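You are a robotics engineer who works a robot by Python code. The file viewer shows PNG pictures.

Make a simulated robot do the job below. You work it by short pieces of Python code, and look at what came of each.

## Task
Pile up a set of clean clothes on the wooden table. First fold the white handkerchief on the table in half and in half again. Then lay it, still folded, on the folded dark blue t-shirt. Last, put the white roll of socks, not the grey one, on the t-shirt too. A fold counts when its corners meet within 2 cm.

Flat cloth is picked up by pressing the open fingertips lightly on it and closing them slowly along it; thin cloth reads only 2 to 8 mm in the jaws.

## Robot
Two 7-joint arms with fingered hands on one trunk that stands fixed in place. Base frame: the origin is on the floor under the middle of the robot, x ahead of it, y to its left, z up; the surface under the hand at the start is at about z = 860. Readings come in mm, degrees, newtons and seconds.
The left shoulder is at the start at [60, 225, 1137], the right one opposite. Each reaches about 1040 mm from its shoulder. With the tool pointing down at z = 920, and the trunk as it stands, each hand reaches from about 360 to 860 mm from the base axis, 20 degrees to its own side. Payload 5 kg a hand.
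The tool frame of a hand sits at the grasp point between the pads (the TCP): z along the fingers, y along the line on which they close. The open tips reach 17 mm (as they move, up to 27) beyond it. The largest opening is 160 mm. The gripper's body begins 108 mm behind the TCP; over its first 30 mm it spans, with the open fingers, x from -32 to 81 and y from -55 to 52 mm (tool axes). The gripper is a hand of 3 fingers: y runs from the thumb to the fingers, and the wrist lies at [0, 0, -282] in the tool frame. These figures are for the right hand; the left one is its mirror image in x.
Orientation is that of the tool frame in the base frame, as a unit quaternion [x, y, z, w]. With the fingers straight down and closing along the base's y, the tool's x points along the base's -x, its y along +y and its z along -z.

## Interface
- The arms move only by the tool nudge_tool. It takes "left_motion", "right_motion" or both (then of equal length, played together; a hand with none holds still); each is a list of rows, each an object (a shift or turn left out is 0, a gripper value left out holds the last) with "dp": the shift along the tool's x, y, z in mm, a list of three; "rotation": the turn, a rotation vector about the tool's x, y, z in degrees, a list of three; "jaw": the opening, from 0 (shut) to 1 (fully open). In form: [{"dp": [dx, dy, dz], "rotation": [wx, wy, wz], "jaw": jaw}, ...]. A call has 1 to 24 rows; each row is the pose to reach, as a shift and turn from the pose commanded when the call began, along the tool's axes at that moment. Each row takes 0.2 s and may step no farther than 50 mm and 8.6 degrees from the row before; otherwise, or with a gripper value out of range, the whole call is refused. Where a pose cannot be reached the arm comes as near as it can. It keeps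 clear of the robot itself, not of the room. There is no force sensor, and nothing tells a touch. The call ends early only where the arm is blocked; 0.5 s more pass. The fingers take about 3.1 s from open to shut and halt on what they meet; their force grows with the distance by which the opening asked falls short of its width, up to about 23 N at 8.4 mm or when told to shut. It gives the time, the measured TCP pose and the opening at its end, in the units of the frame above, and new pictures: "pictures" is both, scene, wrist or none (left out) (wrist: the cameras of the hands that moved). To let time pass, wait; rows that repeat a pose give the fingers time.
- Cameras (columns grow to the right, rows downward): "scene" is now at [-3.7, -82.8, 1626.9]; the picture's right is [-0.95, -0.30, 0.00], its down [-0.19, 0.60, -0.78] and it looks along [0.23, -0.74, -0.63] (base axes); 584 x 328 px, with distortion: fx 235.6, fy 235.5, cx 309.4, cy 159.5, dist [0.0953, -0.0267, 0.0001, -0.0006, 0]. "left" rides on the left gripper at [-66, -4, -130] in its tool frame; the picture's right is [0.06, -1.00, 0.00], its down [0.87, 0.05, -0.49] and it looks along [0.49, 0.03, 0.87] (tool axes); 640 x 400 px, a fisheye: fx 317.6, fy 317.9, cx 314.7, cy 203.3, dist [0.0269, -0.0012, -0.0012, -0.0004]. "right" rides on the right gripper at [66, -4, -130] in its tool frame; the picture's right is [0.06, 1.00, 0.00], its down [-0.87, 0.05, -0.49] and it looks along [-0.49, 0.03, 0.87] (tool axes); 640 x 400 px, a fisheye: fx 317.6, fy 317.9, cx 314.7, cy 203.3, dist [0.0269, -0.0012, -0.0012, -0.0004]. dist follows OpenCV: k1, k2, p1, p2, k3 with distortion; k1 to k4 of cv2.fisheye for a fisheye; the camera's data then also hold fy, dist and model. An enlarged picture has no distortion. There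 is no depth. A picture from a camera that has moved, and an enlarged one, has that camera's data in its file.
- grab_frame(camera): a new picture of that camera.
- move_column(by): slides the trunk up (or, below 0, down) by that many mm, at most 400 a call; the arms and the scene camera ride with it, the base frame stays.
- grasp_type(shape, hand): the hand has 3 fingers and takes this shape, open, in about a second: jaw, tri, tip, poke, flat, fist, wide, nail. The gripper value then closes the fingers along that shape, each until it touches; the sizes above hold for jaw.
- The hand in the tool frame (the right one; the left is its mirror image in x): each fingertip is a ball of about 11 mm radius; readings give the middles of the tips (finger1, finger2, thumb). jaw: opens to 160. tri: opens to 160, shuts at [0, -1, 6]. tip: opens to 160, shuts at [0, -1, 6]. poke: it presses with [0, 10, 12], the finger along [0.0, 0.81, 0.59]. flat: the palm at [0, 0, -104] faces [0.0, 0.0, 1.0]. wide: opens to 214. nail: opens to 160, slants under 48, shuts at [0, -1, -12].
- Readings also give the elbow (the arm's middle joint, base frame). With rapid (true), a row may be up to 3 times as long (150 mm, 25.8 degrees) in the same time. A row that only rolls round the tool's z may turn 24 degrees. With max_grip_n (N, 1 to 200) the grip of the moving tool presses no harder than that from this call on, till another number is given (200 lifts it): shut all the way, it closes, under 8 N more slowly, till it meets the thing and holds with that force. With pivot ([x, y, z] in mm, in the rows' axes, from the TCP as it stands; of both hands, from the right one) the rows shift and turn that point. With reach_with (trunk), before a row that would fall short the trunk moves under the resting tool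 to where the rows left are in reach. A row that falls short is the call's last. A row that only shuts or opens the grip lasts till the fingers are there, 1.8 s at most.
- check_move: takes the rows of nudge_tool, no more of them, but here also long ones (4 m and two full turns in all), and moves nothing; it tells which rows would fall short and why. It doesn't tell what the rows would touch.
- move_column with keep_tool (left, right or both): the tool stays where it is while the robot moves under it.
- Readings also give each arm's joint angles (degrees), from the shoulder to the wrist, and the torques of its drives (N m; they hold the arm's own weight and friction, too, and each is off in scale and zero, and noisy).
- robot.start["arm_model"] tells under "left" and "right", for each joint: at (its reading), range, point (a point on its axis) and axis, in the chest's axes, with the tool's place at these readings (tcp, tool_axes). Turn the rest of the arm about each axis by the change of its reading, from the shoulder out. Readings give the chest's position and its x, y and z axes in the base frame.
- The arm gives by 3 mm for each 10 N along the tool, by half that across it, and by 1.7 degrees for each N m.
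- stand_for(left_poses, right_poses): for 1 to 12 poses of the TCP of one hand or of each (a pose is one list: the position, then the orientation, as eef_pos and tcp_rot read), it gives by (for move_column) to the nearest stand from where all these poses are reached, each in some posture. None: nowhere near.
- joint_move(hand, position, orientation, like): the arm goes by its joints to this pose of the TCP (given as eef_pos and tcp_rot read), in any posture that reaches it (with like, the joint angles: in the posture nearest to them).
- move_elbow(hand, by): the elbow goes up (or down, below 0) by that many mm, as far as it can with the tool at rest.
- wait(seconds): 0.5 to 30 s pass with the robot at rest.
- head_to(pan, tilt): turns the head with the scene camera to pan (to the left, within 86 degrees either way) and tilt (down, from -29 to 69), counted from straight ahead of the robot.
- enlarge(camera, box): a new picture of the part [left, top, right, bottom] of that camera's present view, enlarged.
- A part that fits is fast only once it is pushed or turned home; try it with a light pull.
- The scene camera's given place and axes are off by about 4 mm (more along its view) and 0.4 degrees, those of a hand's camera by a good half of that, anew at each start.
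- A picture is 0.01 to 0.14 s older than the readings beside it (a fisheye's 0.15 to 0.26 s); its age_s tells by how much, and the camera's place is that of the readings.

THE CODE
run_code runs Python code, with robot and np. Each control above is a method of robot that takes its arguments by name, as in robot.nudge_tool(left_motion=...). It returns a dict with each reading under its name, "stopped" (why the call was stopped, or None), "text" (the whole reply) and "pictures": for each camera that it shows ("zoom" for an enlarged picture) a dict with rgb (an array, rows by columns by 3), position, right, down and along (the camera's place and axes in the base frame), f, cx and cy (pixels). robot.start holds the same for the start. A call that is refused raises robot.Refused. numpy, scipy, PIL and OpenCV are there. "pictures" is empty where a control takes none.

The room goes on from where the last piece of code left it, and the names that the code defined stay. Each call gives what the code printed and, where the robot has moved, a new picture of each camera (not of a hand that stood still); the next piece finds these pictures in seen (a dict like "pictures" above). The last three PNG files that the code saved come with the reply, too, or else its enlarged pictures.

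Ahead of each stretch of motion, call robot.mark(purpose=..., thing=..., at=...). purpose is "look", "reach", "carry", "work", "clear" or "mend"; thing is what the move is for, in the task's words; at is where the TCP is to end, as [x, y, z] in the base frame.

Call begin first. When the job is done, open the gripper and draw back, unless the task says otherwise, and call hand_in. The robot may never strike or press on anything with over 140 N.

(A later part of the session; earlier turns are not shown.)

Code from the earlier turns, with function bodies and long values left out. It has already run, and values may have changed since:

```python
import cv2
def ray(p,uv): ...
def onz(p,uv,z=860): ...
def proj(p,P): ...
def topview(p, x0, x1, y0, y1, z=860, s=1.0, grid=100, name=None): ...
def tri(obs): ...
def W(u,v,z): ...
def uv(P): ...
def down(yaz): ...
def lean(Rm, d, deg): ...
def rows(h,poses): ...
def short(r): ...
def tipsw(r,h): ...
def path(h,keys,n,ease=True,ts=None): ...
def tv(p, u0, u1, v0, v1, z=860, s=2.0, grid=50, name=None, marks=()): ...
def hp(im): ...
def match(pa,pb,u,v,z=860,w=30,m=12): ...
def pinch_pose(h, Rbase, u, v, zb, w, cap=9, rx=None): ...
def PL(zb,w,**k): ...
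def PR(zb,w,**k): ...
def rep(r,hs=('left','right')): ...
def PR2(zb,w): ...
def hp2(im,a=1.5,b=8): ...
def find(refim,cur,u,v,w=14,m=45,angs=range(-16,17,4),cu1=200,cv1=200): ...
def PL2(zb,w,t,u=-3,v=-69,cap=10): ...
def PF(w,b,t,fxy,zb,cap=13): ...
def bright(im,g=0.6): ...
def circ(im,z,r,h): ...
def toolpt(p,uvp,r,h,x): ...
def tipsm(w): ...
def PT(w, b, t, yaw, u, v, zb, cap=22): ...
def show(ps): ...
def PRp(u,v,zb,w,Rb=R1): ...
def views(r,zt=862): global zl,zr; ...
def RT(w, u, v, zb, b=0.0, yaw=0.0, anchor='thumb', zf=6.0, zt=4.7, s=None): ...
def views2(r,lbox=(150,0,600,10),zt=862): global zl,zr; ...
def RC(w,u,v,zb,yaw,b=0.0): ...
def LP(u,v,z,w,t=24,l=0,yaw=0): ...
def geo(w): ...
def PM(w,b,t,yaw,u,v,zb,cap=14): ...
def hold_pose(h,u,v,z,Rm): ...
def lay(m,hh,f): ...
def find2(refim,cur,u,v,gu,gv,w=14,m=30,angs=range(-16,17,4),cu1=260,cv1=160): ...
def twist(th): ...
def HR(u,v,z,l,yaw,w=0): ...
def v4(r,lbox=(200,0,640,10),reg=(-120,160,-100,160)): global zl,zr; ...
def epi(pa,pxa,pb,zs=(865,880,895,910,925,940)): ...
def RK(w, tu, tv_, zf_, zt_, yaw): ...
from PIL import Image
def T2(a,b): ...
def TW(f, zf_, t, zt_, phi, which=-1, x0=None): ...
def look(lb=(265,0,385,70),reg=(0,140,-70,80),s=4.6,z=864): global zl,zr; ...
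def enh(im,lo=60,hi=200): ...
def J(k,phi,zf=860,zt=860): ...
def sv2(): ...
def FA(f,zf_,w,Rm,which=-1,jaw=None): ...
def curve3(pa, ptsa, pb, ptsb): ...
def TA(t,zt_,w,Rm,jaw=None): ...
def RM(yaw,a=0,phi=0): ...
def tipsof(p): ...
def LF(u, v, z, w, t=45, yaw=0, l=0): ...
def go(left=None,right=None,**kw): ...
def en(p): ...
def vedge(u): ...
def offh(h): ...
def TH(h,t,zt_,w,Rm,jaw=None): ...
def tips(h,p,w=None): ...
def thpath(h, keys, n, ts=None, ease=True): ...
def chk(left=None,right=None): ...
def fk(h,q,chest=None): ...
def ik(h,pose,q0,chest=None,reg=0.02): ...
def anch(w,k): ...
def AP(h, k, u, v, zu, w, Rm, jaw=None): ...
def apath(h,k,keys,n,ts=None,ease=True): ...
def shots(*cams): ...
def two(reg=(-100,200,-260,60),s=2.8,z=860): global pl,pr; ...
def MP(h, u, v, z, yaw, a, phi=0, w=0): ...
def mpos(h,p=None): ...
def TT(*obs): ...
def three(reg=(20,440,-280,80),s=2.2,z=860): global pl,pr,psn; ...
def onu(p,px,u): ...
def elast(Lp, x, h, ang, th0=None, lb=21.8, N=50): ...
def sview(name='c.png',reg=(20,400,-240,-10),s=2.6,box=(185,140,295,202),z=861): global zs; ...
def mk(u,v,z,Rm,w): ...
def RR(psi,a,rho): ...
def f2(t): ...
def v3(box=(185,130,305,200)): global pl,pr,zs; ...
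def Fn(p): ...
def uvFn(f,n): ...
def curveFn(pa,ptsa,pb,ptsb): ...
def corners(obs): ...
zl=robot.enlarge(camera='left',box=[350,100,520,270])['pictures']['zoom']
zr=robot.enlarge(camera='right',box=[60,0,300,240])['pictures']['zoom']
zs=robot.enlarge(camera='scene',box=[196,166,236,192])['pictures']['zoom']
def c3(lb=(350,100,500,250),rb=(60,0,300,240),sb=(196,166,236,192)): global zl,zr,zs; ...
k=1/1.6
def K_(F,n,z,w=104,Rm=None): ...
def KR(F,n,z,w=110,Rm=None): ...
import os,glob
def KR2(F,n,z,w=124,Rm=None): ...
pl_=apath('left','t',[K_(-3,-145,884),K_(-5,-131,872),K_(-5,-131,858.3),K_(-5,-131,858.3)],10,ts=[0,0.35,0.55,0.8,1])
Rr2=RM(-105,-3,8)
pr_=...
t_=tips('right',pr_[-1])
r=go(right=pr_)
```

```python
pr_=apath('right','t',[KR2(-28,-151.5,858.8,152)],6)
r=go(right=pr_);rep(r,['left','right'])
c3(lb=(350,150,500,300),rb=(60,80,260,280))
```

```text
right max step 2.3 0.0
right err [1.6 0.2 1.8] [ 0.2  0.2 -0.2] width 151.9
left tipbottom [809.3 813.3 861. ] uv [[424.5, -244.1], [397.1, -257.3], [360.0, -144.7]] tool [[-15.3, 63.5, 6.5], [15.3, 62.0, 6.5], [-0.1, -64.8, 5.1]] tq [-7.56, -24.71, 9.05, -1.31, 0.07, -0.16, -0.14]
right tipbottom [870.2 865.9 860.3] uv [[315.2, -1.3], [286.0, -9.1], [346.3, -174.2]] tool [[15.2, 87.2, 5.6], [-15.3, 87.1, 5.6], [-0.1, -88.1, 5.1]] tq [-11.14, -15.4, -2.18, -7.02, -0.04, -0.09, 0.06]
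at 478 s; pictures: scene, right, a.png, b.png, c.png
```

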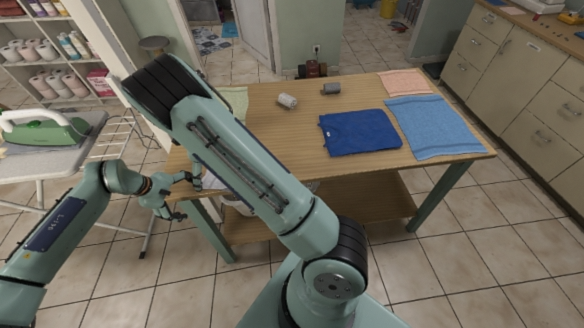

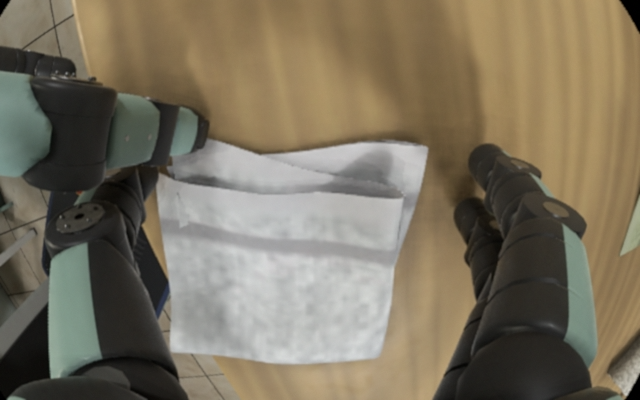

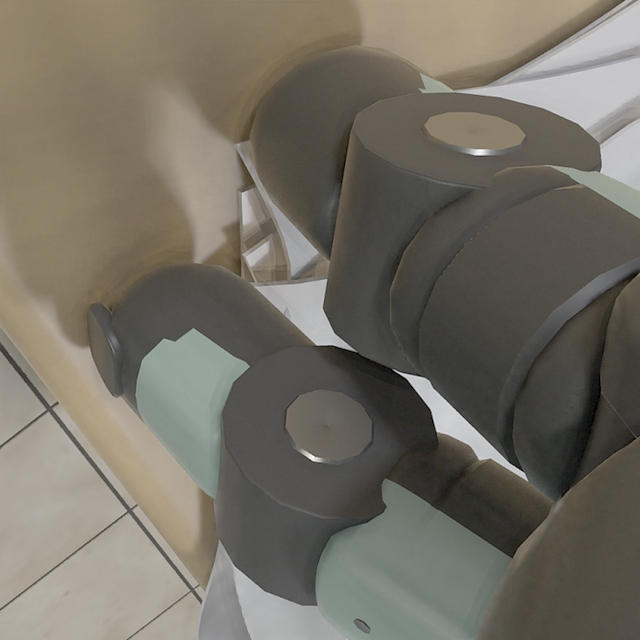

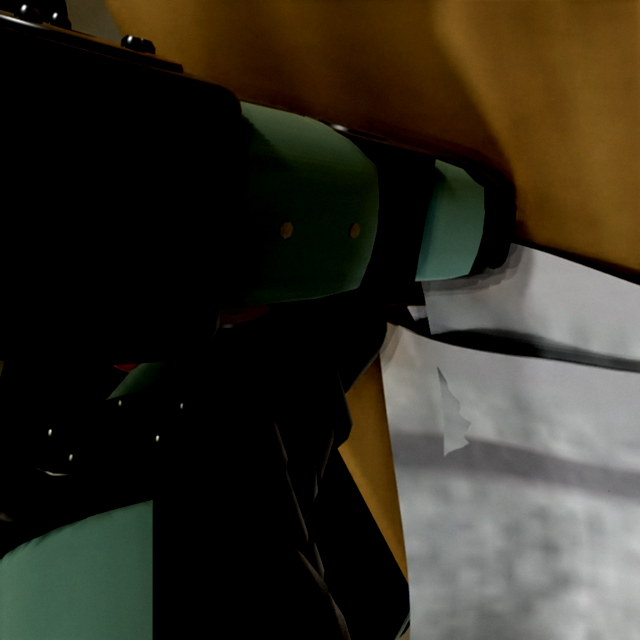

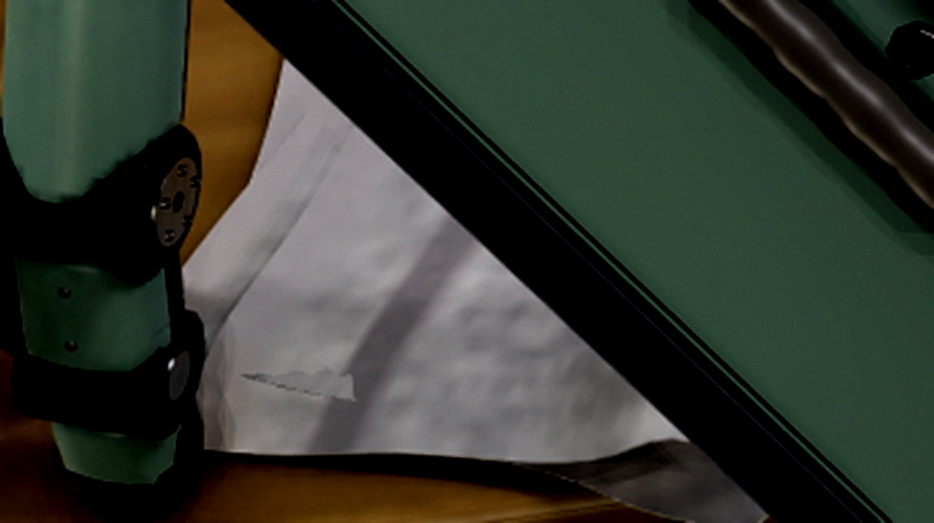

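```python
import json
fs=sorted(glob.glob('pics/*.json'),key=lambda f:(int(os.path.basename(f).split('_')[0]),f))
print(len(fs),open(fs[-1]).read()[:600])
def ld(f):
    d=json.load(open(f));d['rgb']=np.array(Image.open(f[:-5]+'.png').convert('RGB'))
    for k_ in ('position','right','down','along'): d[k_]=np.array(d[k_],float)
    return d
out=[]
for f in fs[-260:]:
    d=json.load(open(f))
    if 'zoom' in f and d['position'][2]>1500: out.append((os.path.basename(f)[:-10],round(d['f'])))
print(out)
```

```text
914 {"position": [14.7, -63.8, 1620.7], "right": [-0.8191, -0.5737, 0.0], "down": [-0.4395, 0.6275, -0.6427], "along": [0.3687, -0.5264, -0.7661], "f": 235.6, "cx": 309.4, "cy": 159.5, "fy": 235.5, "dist": [0.0953, -0.0267, 0.0001, -0.0006, 0], "model": "radial", "age_s": 0.036}
[('598', 1804), ('603', 1247), ('629', 1103), ('635', 1103), ('641', 1103), ('645', 1103), ('650', 1103), ('654', 1103), ('663', 1103), ('668', 1103), ('673', 1103), ('678', 1103), ('684', 1727), ('687', 1290), ('701', 1491), ('704', 2991), ('709', 2430), ('713', 2430), ('719', 2991), ('724', 2991), ('729', 2991), ('733', 2991), ('741', 2991), ('747', 2991), ('753', 2991), ('759', 2991), ('765', 2991), ('770', 2991), ('774', 2991), ('782', 2991), ('788', 2991), ('793', 2991), ('798', 2991), ('803', 2991), ('809', 2991), ('814', 2991), ('819', 2991)]
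at 478 s; pictures: none, as the robot has not moved
```

```python
ids=['701','704','709','713','719','724','729','733','741','747','753','759','765','770','774','782']
def mont(ids,suffix='zoom',cols=3,sz=(584,327),e=True):
    ims=[]
    for i in ids:
        im=np.array(Image.open(f'pics/{i}_{suffix}.png').convert('RGB'))
        im=cv2.resize(enh(im) if e else im,sz);cv2.putText(im,i,(5,20),0,0.7,(255,255,0),2);ims.append(im)
    while len(ims)%cols: ims.append(ims[0]*0)
    return np.vstack([np.hstack(ims[i:i+cols]) for i in range(0,len(ims),cols)])
Image.fromarray(mont(ids[:9])).save('a.png');Image.fromarray(mont(ids[9:])).save('b.png')
Image.fromarray(mont(['598','603','629','635','641','645','650','654','663','668','673','678'],e=False)).save('c.png')
```

```text
at 478 s; pictures: a.png, b.png, c.png
```

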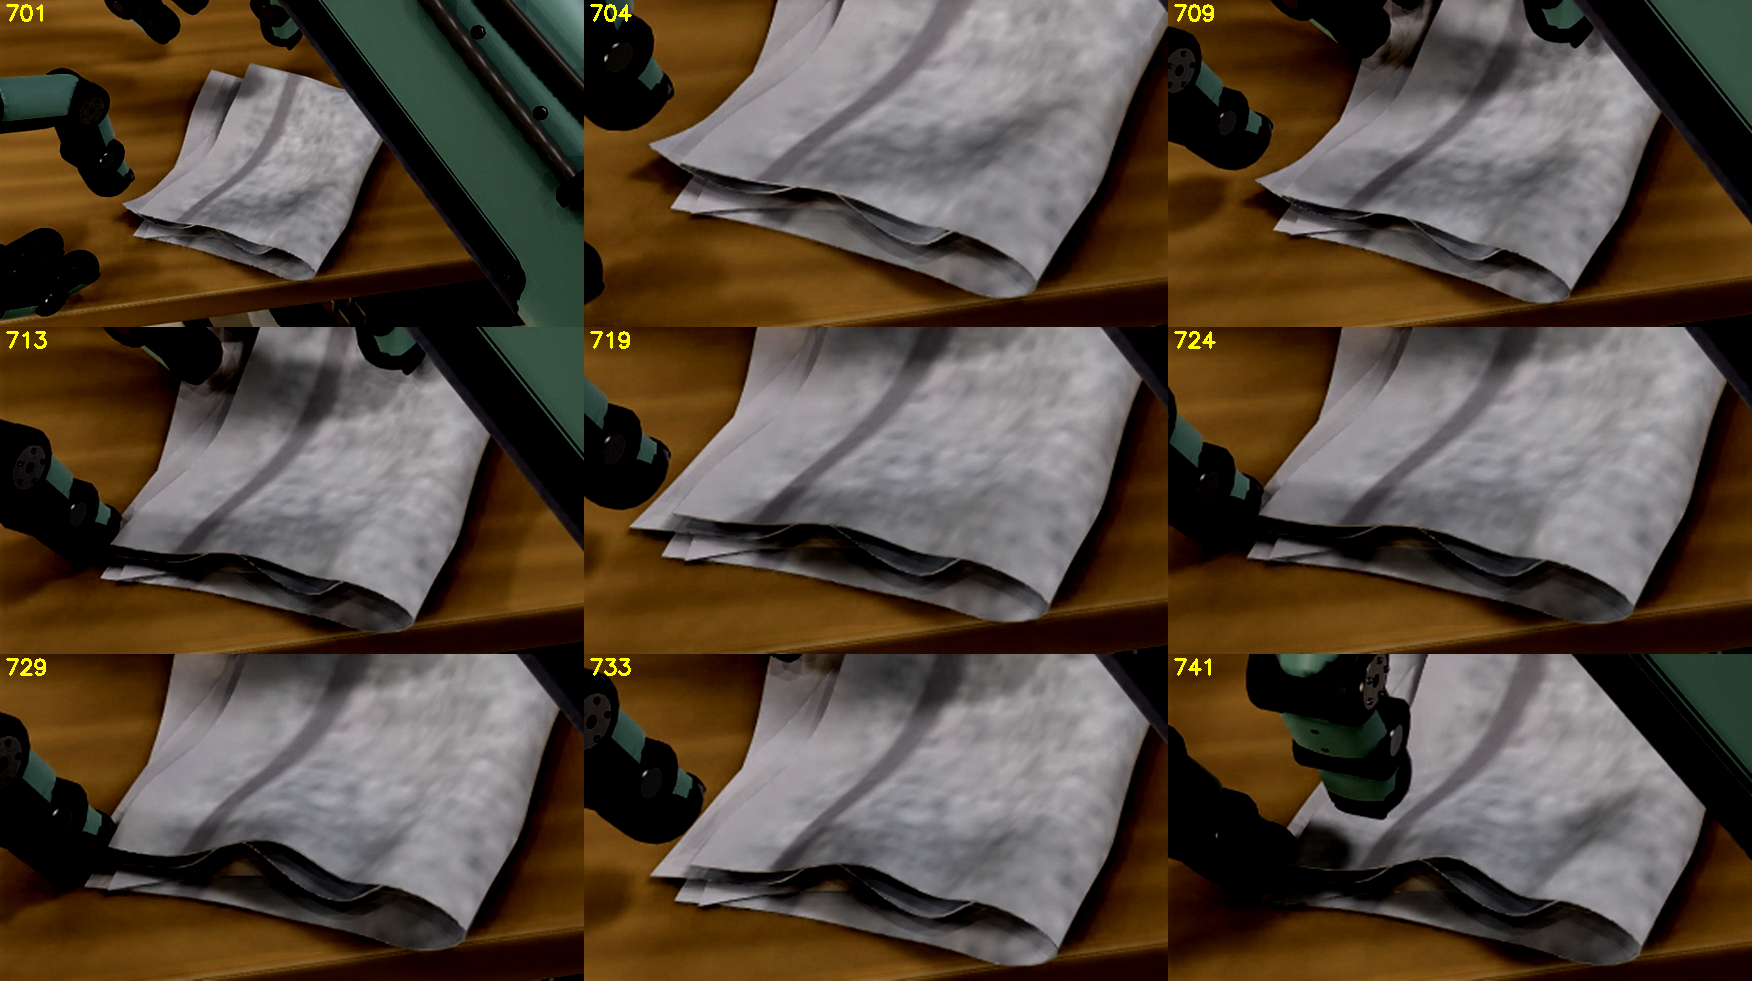

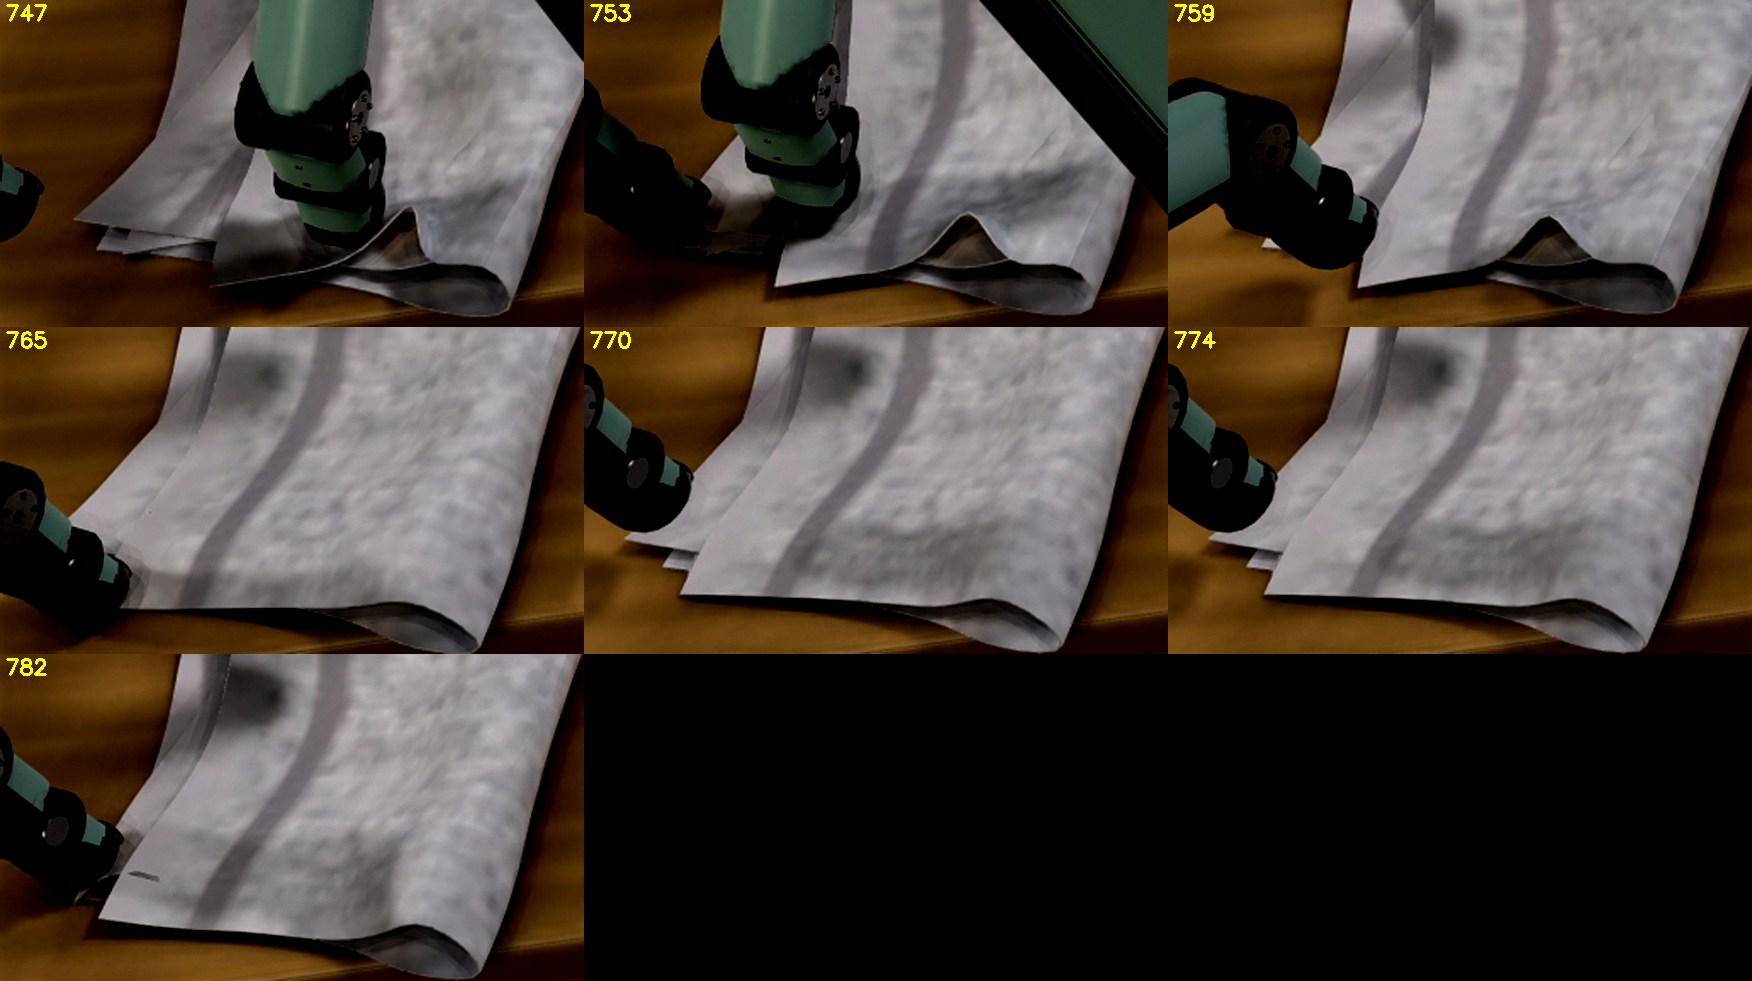

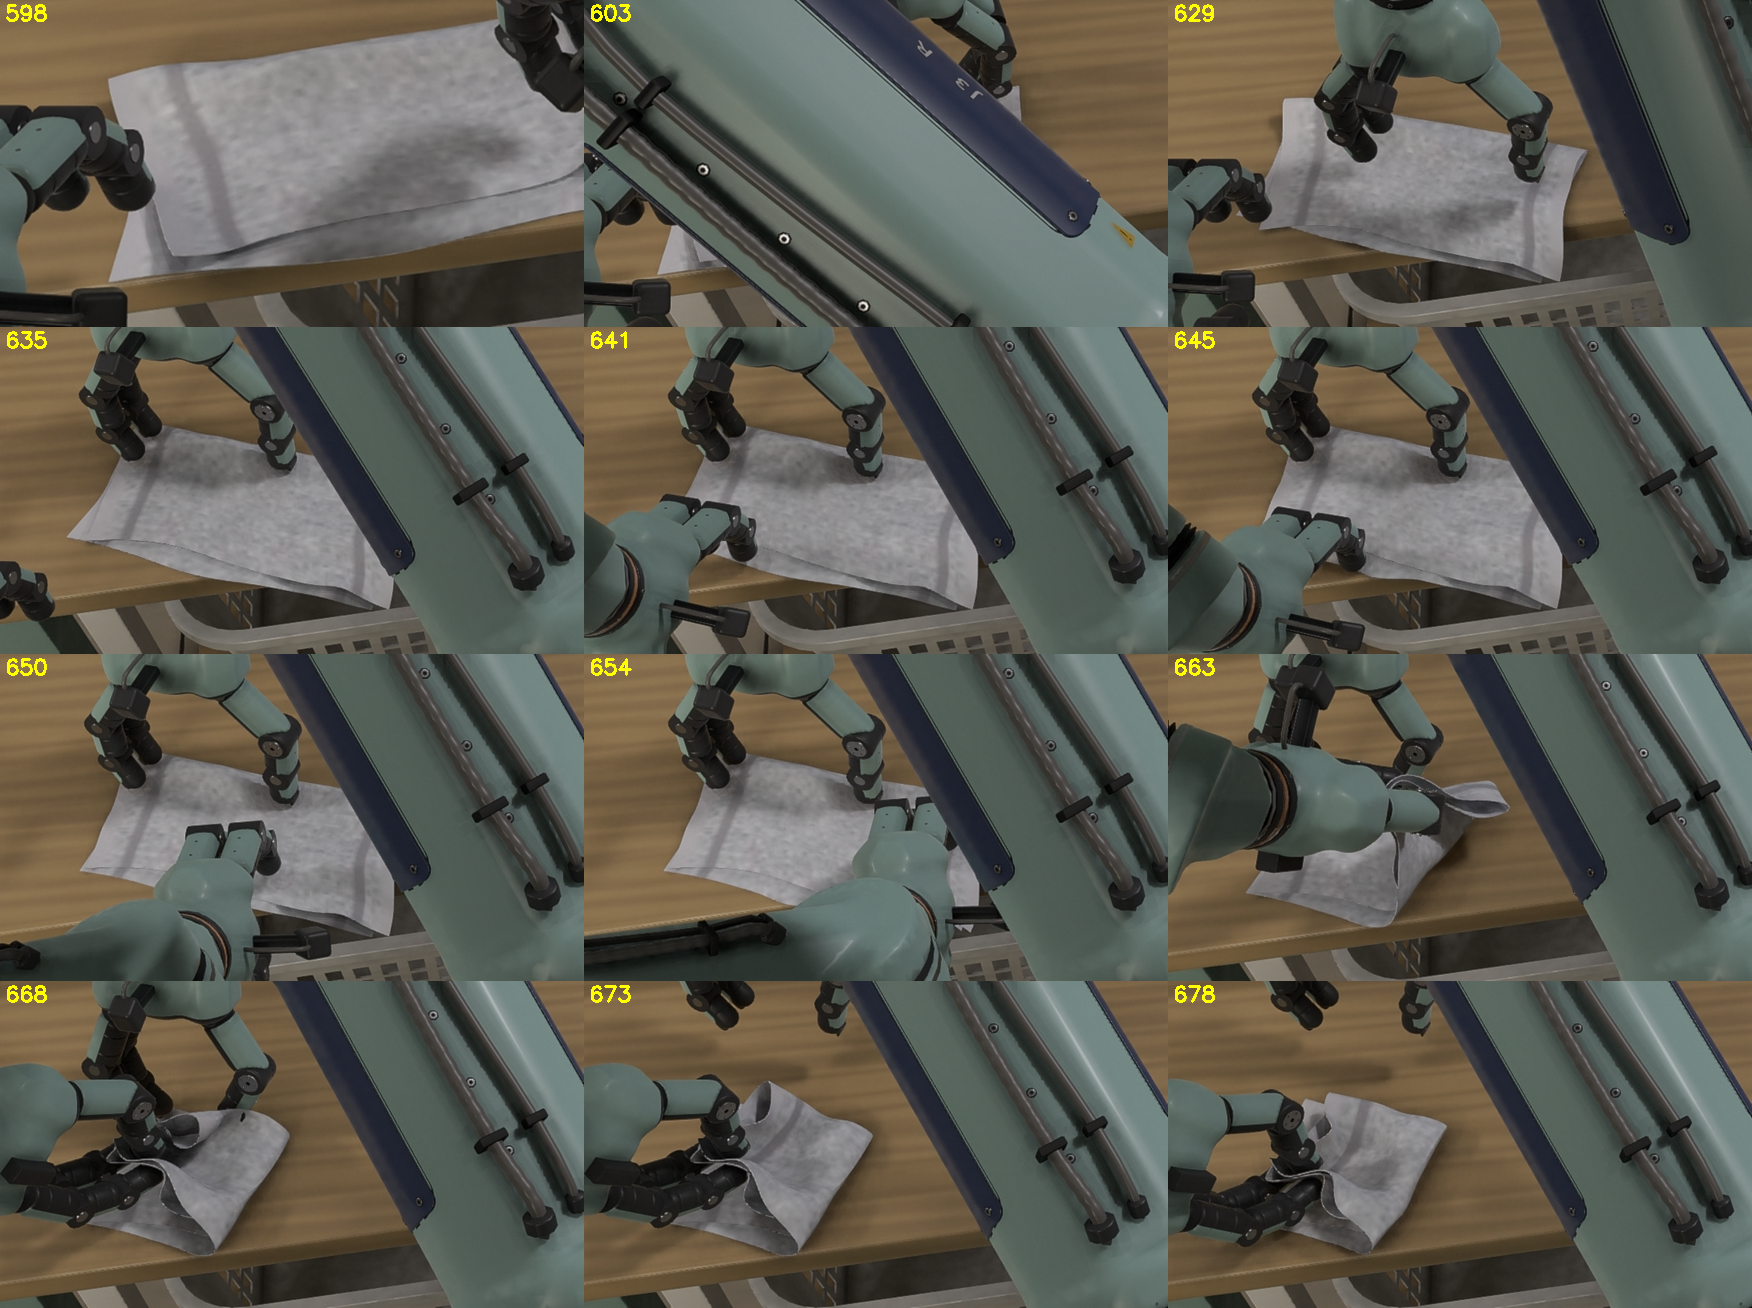

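```python
robot.mark(purpose='work',thing='white handkerchief',at=list(map(float,AP('right','t',*KR2(-43,-131,864,152))[0])))
pr_=apath('right','t',[KR2(-30,-152,874,152),KR2(-42,-135,879,152),KR2(-43,-131,872,152),KR2(-43,-131,864.5,152)],10,ts=[0,0.25,0.55,0.75,1])
pl_=apath('left','t',[K_(-4,-130,872),K_(-7,-104,878),K_(-8,-100,870),K_(-8,-100,859.5)],10,ts=[0,0.22,0.52,0.7,1])
r=go(left=pl_,right=pr_);rep(r,['left','right'])
c3(lb=(320,130,500,310),rb=(60,80,260,280))
```

```text
right max step 11.0 0.0
left max step 12.5 0.0
left err [-1.1  0.4  1.8] [-0.2 -0.   0.4] width 103.4
right err [ 0.8 -0.5  0.2] [ 0.2  0.2 -0.1] width 151.2
left tipbottom [809.3 813.3 860.8] uv [[410.1, -216.4], [382.7, -229.5], [345.8, -116.8]] tool [[-15.3, 63.5, 6.5], [15.3, 62.0, 6.5], [-0.1, -64.8, 5.1]] tq [-8.24, -26.41, 9.58, -2.08, 0.04, -0.45, -0.1]
right tipbottom [874.3 870.1 864.4] uv [[293.0, 12.6], [263.8, 4.9], [323.4, -160.5]] tool [[15.2, 87.2, 5.6], [-15.3, 87.1, 5.6], [-0.5, -88.1, 5.0]] tq [-11.27, -15.3, -1.75, -6.12, -0.03, -0.02, 0.1]
at 481 s; pictures: scene, right, left, a.png, b.png, c.png
```

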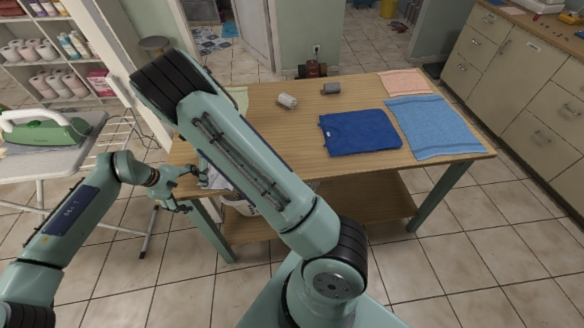

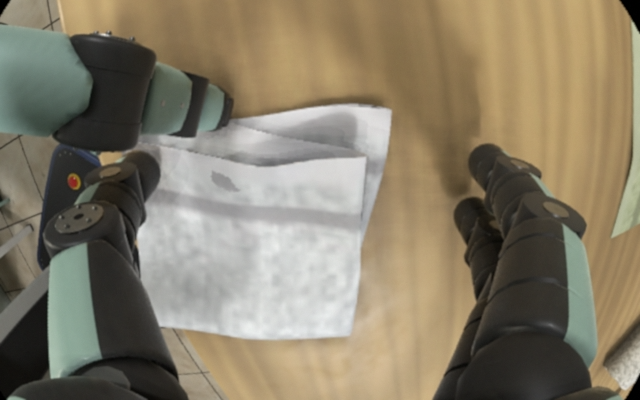

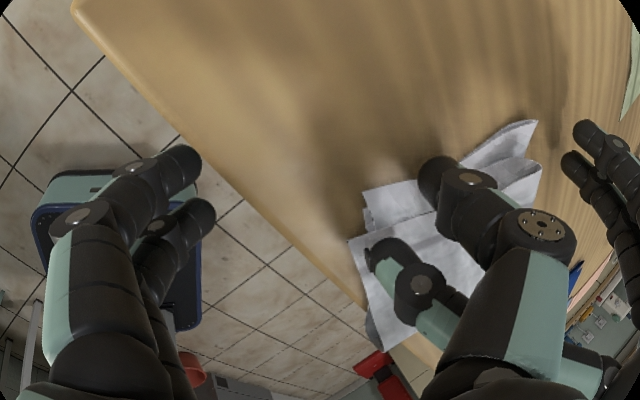

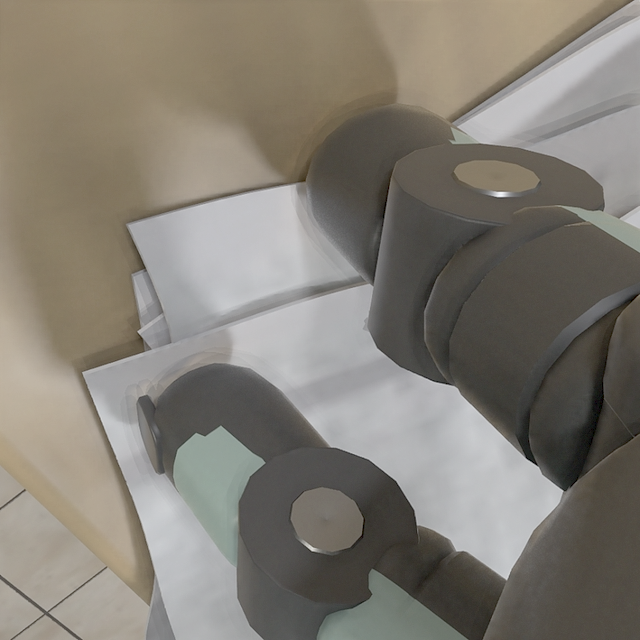

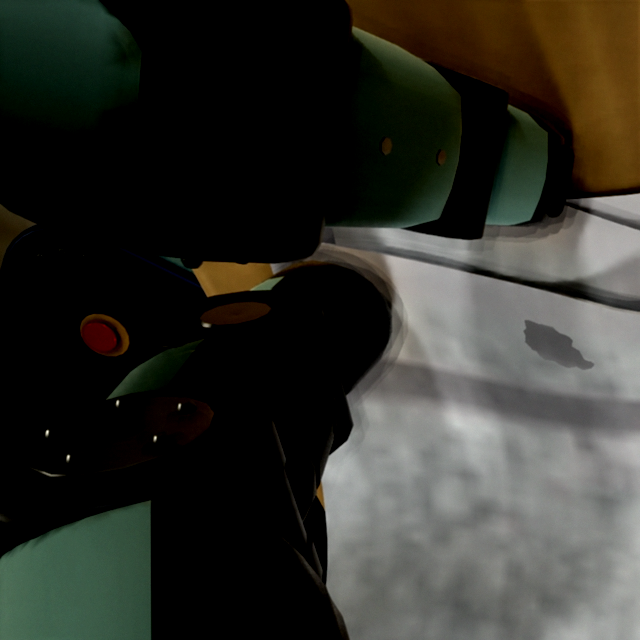

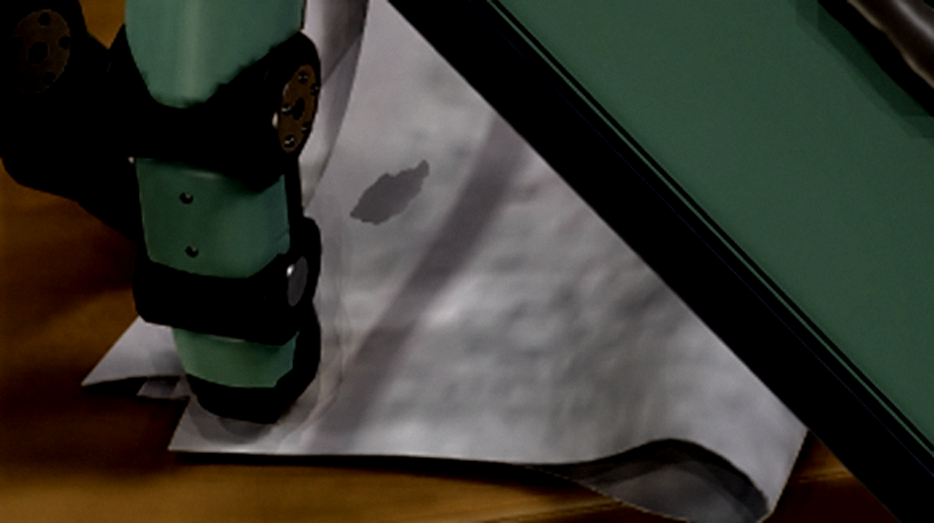

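```python
pl_=apath('left','t',[K_(-8,-100,858.3),K_(-8,-100,858.3)],8,ts=[0,0.2,1])
pr_=apath('right','t',[KR2(-43,-131,864.3,152),KR2(-36,-124,864.3,152)],8,ts=[0,0.2,1])
r=go(left=pl_,right=pr_);rep(r,['left','right'])
c3(lb=(320,130,500,310),rb=(60,80,260,280))
```

```text
left max step 0.7 0.0
right max step 2.3 0.0
left err [-1.   0.6  2.5] [-0.4 -0.1  0.3] width 103.4
right err [-0.2  0.5  2.1] [ 0.2  0.2 -0.2] width 151.2
left tipbottom [808.6 812.6 860.5] uv [[410.3, -216.3], [383.0, -229.5], [345.9, -117.0]] tool [[-15.3, 63.5, 6.5], [15.3, 62.0, 6.5], [-0.1, -64.8, 5.1]] tq [-9.19, -25.68, 8.58, -0.83, 0.08, -0.17, -0.19]
right tipbottom [876.  871.7 866.1] uv [[296.9, 20.3], [267.7, 12.4], [327.6, -152.8]] tool [[15.2, 87.2, 5.6], [-15.3, 87.1, 5.6], [-0.5, -88.1, 5.0]] tq [-11.33, -15.23, -1.95, -7.3, -0.23, 0.13, 0.1]
at 483 s; pictures: scene, right, a.png, b.png, c.png
```

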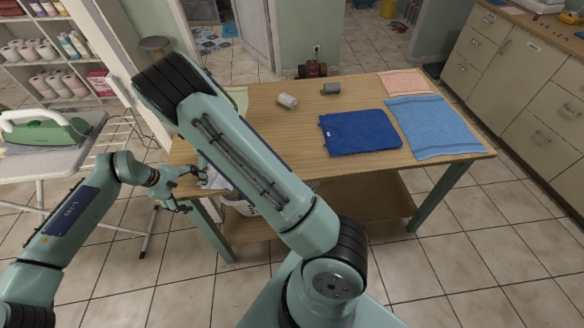

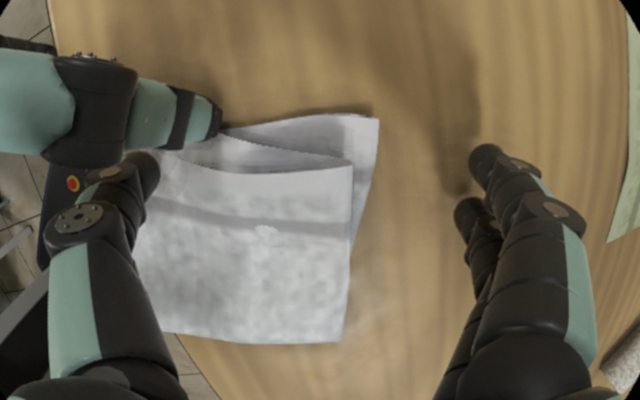

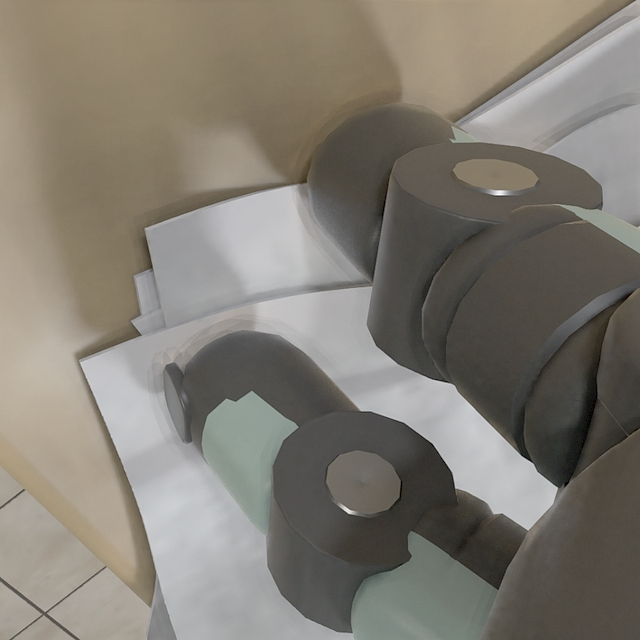

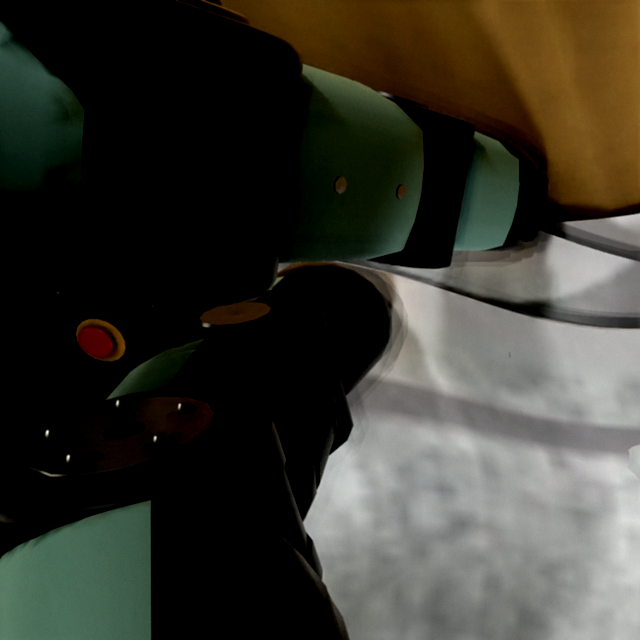

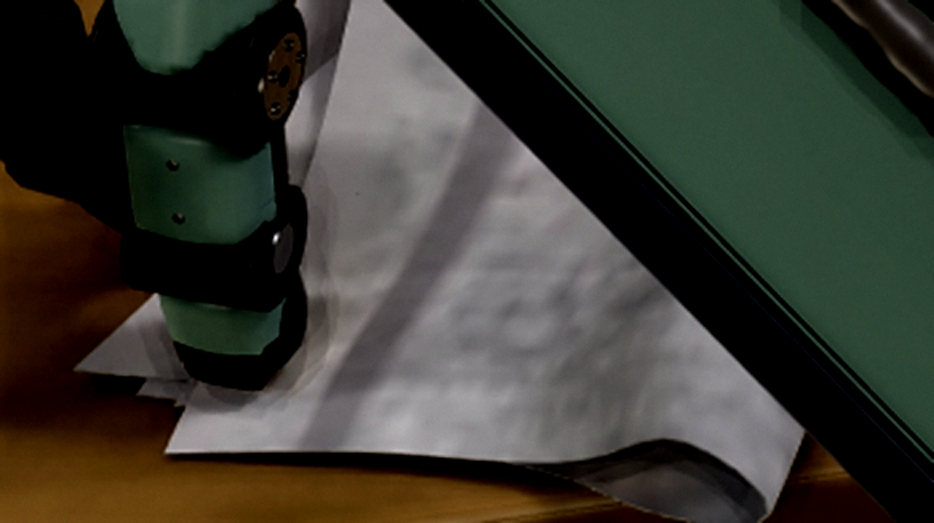

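```python
camT=dict(position=np.array([66,-4,-130.]),right=np.array([0.06,1,0]),down=np.array([-0.87,0.05,-0.49]),along=np.array([-0.49,0.03,0.87]),f=317.6,fy=317.9,cx=314.7,cy=203.3,dist=[0.0269,-0.0012,-0.0012,-0.0004],model='fisheye')
for w_,px,tipy in ((110,(146,172),-67.5),(124,(127,171),-74.1),(152,(98,172),-88.1)):
    d=ray(camT,np.array([px],float))[0]
    for xx in (11,13):
        t=(xx-66)/d[0];X=camT['position']+t*d
        print(w_,xx,X.round(1),'angle inward',np.degrees(np.arctan2(tipy-X[1],5-X[2])).round(1))
z_=robot.enlarge(camera='left',box=[345,215,425,295])['pictures']['zoom'];Image.fromarray(en(z_)['rgb']).save('a.png')
z2_=robot.enlarge(camera='scene',box=[196,166,216,186])['pictures']['zoom'];Image.fromarray(en(z2_)['rgb']).save('b.png')
z3_=robot.enlarge(camera='left',box=[540,100,640,220])['pictures']['zoom'];Image.fromarray(en(z3_)['rgb']).save('c.png')
```

```text
110 11 [ 11.  -75.4 -12.2] angle inward 24.8
110 13 [ 13.  -72.8 -16.4] angle inward 14.0
124 11 [ 11.  -86.  -11.6] angle inward 35.5
124 13 [ 13. -83. -16.] angle inward 23.0
152 11 [  11.  -101.8  -13.5] angle inward 36.6
152 13 [ 13.  -98.3 -17.7] angle inward 24.1
at 483 s; pictures: a.png, b.png, c.png
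```

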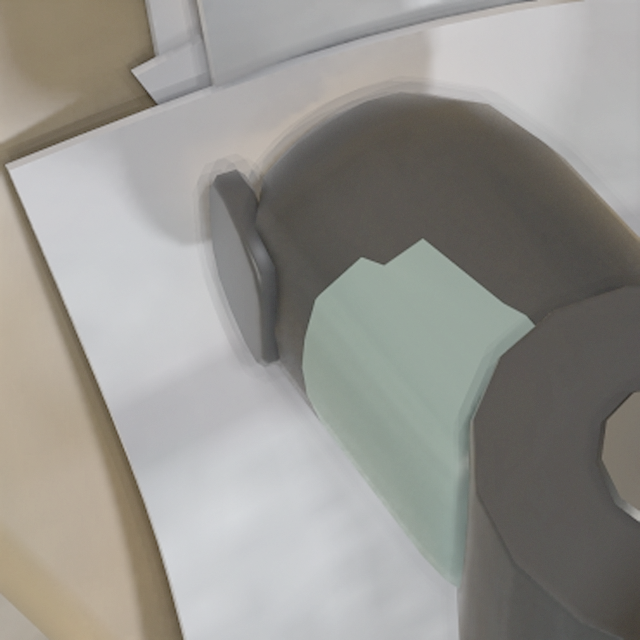

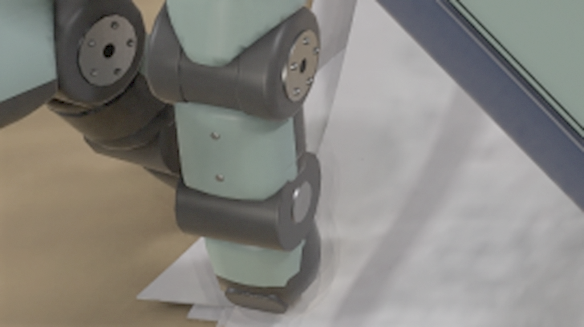

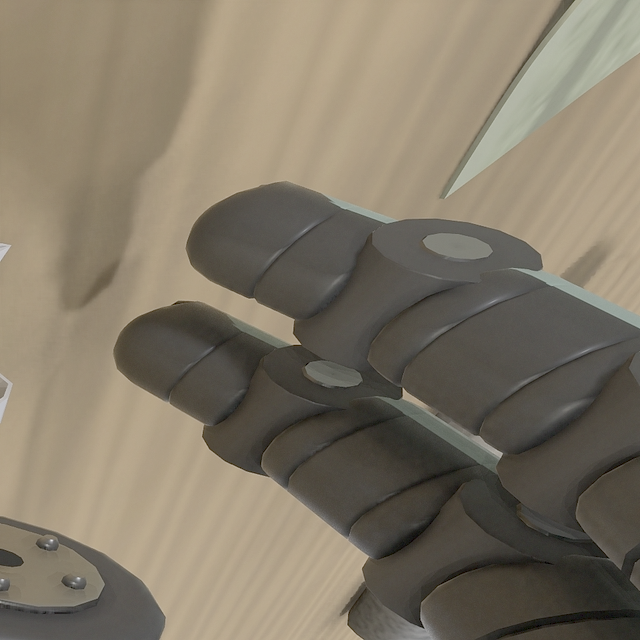

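```python
print([os.path.basename(f)[:-5] for f in fs if 596<=int(os.path.basename(f).split('_')[0])<=640])
a1=tv(ld('pics/629_zoom.json'),30,430,-270,30,z=863,s=2.2);a2=tv(ld('pics/635_zoom.json'),30,430,-270,30,z=863,s=2.2)
Image.fromarray(np.hstack([enh(a1),enh(a2)])).save('a.png')
ims=[]
for f in fs:
    i=int(os.path.basename(f).split('_')[0])
    if 596<=i<=636 and 'scene' not in f:
        im=np.array(Image.open(f[:-5]+'.png').convert('RGB'));im=cv2.resize(im,(320,int(320*im.shape[0]/im.shape[1])))
        c_=np.zeros((320,320,3),np.uint8);c_[:im.shape[0]]=im[:320];cv2.putText(c_,os.path.basename(f)[:-5],(5,20),0,0.6,(255,255,0),2);ims.append(c_)
while len(ims)%6: ims.append(ims[0]*0)
Image.fromarray(np.vstack([np.hstack(ims[i:i+6]) for i in range(0,len(ims),6)])).save('b.png')
```

```text
['596_zoom', '597_zoom', '598_zoom', '600_left', '600_right', '600_scene', '603_zoom', '604_left', '605_right', '606_left', '606_right', '606_scene', '607_zoom', '608_zoom', '609_zoom', '611_left', '612_right', '613_left', '613_right', '613_scene', '614_zoom', '616_left', '616_right', '616_scene', '619_left', '620_right', '621_left', '621_right', '621_scene', '623_left', '623_right', '623_scene', '625_left', '625_right', '625_scene', '627_left', '628_right', '629_zoom', '630_left', '630_right', '630_scene', '633_left', '634_right', '635_zoom', '636_left', '636_right', '636_scene', '638_left', '639_right', '640_zoom']
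at 483 s; pictures: a.png
```

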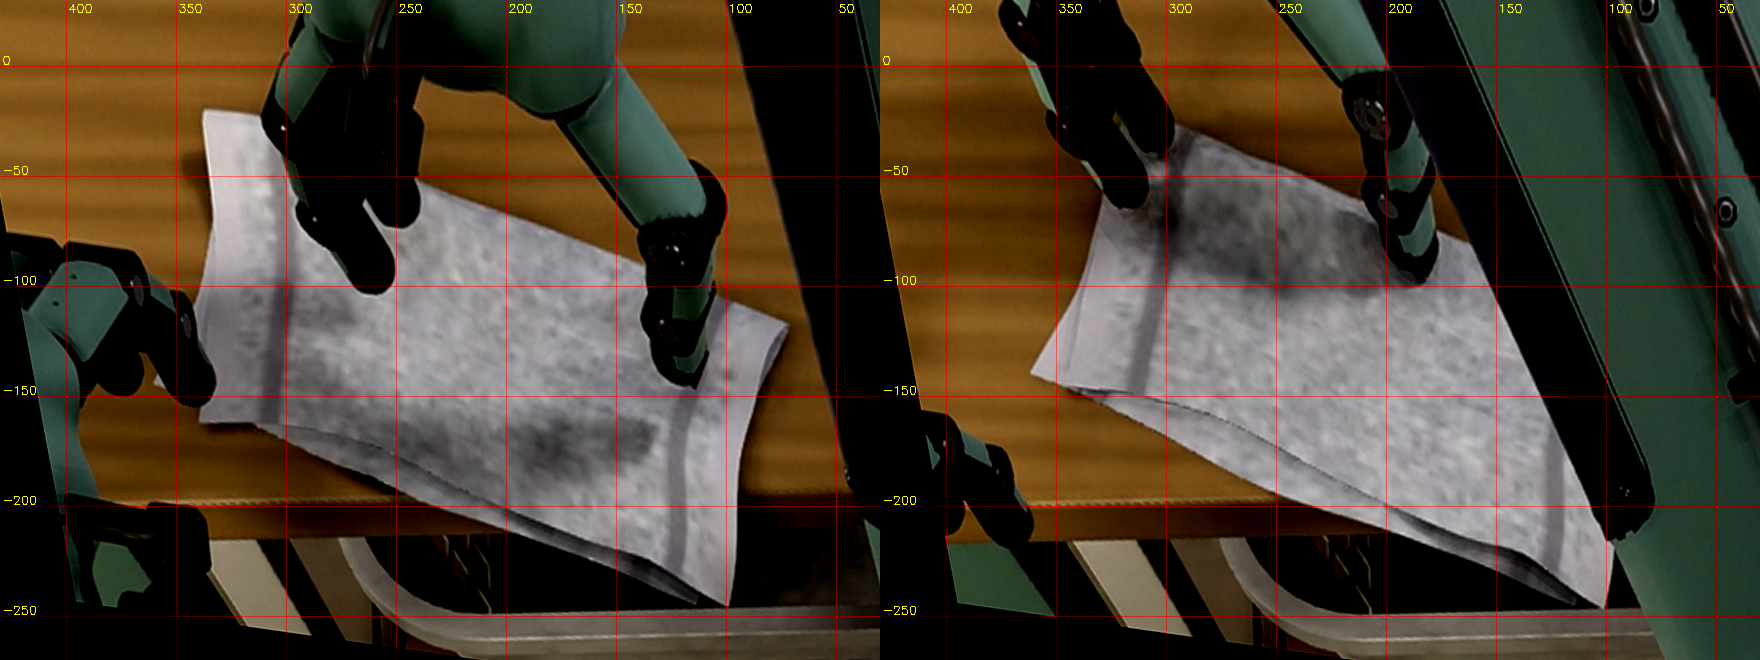

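```python
robot.mark(purpose='work',thing='white handkerchief',at=list(map(float,AP('left','t',*K_(-19,-157,858.5))[0])))
pr_=apath('right','t',[KR2(-38,-120,885,146),KR(-75,-60,922,112)],8,ts=[0,0.3,1])
pl_=apath('left','t',[K_(-7,-102,872),K_(-6,-128,875),K_(-6,-132,868),K_(-6,-132,858.3)],8,ts=[0,0.25,0.55,0.72,1])
r=go(left=pl_,right=pr_);rep(r,['left'])
c3(lb=(350,120,500,270),rb=(60,0,300,240))
```

```text
right max step 15.6 0.7
left max step 16.9 0.0
left err [-1.4 -1.1  3.5] [-0.4 -0.1  0.3] width 103.5
right err [ 1.9 -0.2  0.6] [ 0.1  0.2 -0.1] width 116.9
left tipbottom [809.6 813.6 861.5] uv [[422.1, -244.6], [394.7, -257.8], [357.7, -145.3]] tool [[-15.3, 63.5, 6.5], [15.3, 62.0, 6.5], [-0.1, -64.8, 5.1]] tq [-7.06, -23.95, 8.39, -2.43, -0.15, -0.36, -0.06]
at 485 s; pictures: scene, right, left, a.png, b.png, c.png
```

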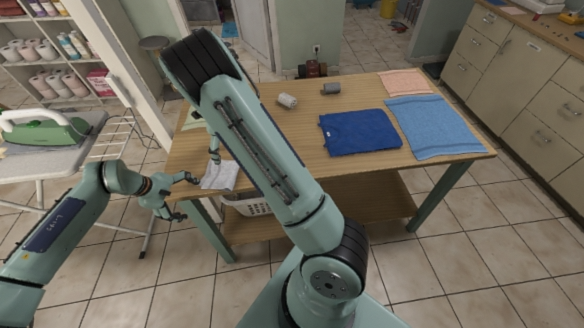

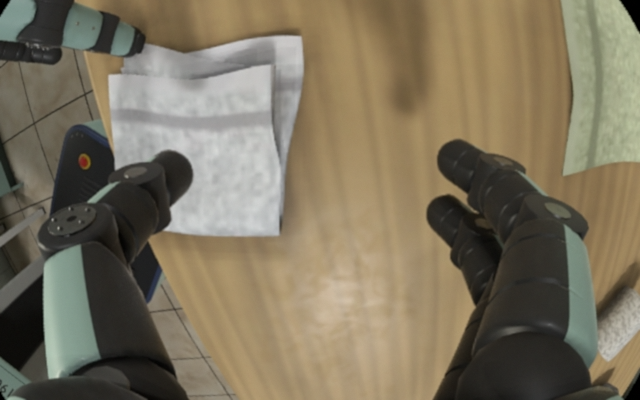

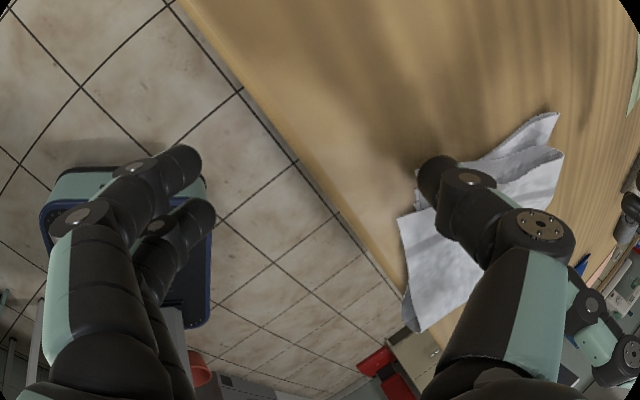

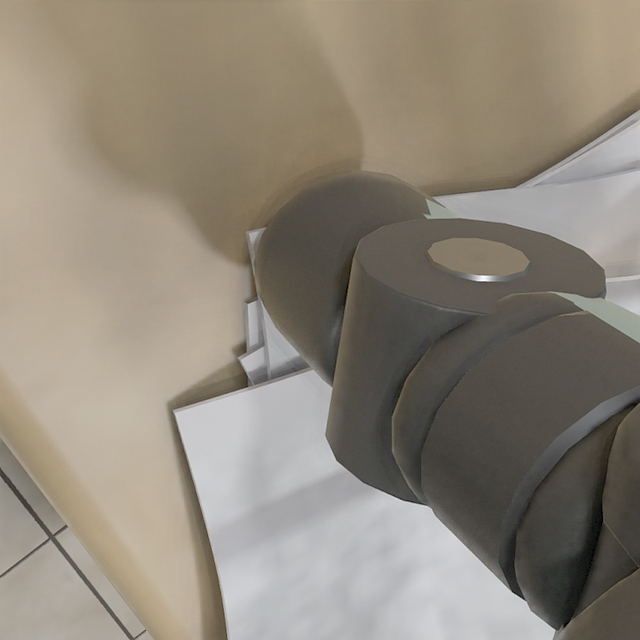

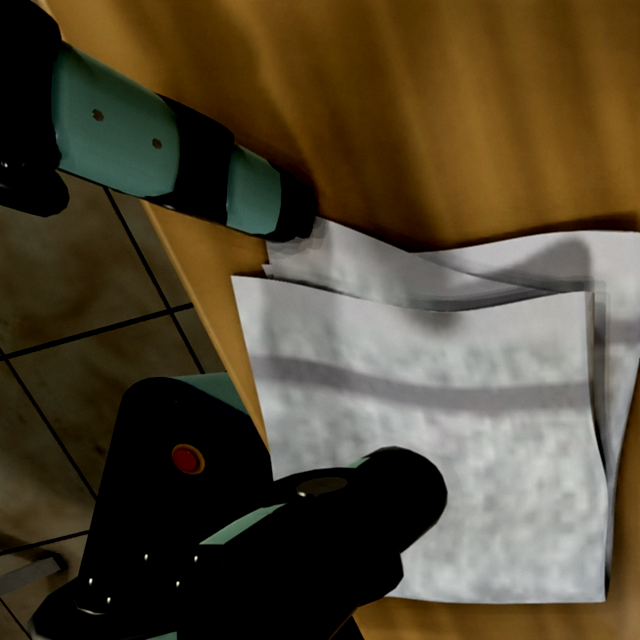

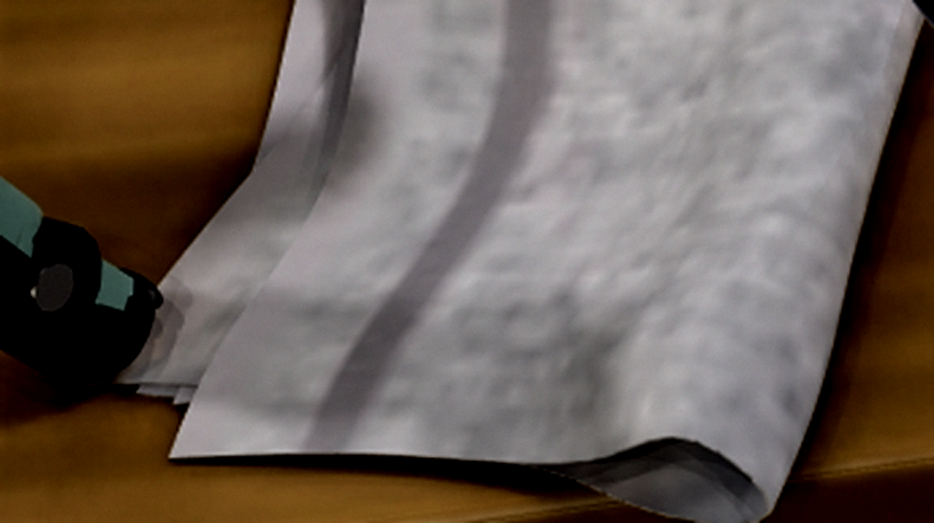

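```python
P=corners({'C':[(zl,(246,302)),(zs,(136*k,392*k))],'B':[(zl,(237,357)),(zs,(173*k,404*k))],'D':[(zl,(172,410)),(zr,(231,276)),(zs,(169*k,458*k))]})
print(Fn(np.ravel(uv(onz(zl,np.array([(247,230)],float),862)[0]))))
```

```text
C ([352.7, -158.7], 860.2, [1.2, 1.2]) [-15.6, -140.2]
B ([345.0, -163.2], 861.0, [1.3, 1.3]) [-24.4, -141.7]
D ([345.5, -175.9], 862.1, [1.0, 1.6, 2.2]) [-28.4, -153.7]
{'CB': (8.9, 9.0), 'CD': (18.6, 18.7), 'BD': (12.7, 12.8)}
[-1.4, -143.9]
at 485 s; pictures: none, as the robot has not moved
```

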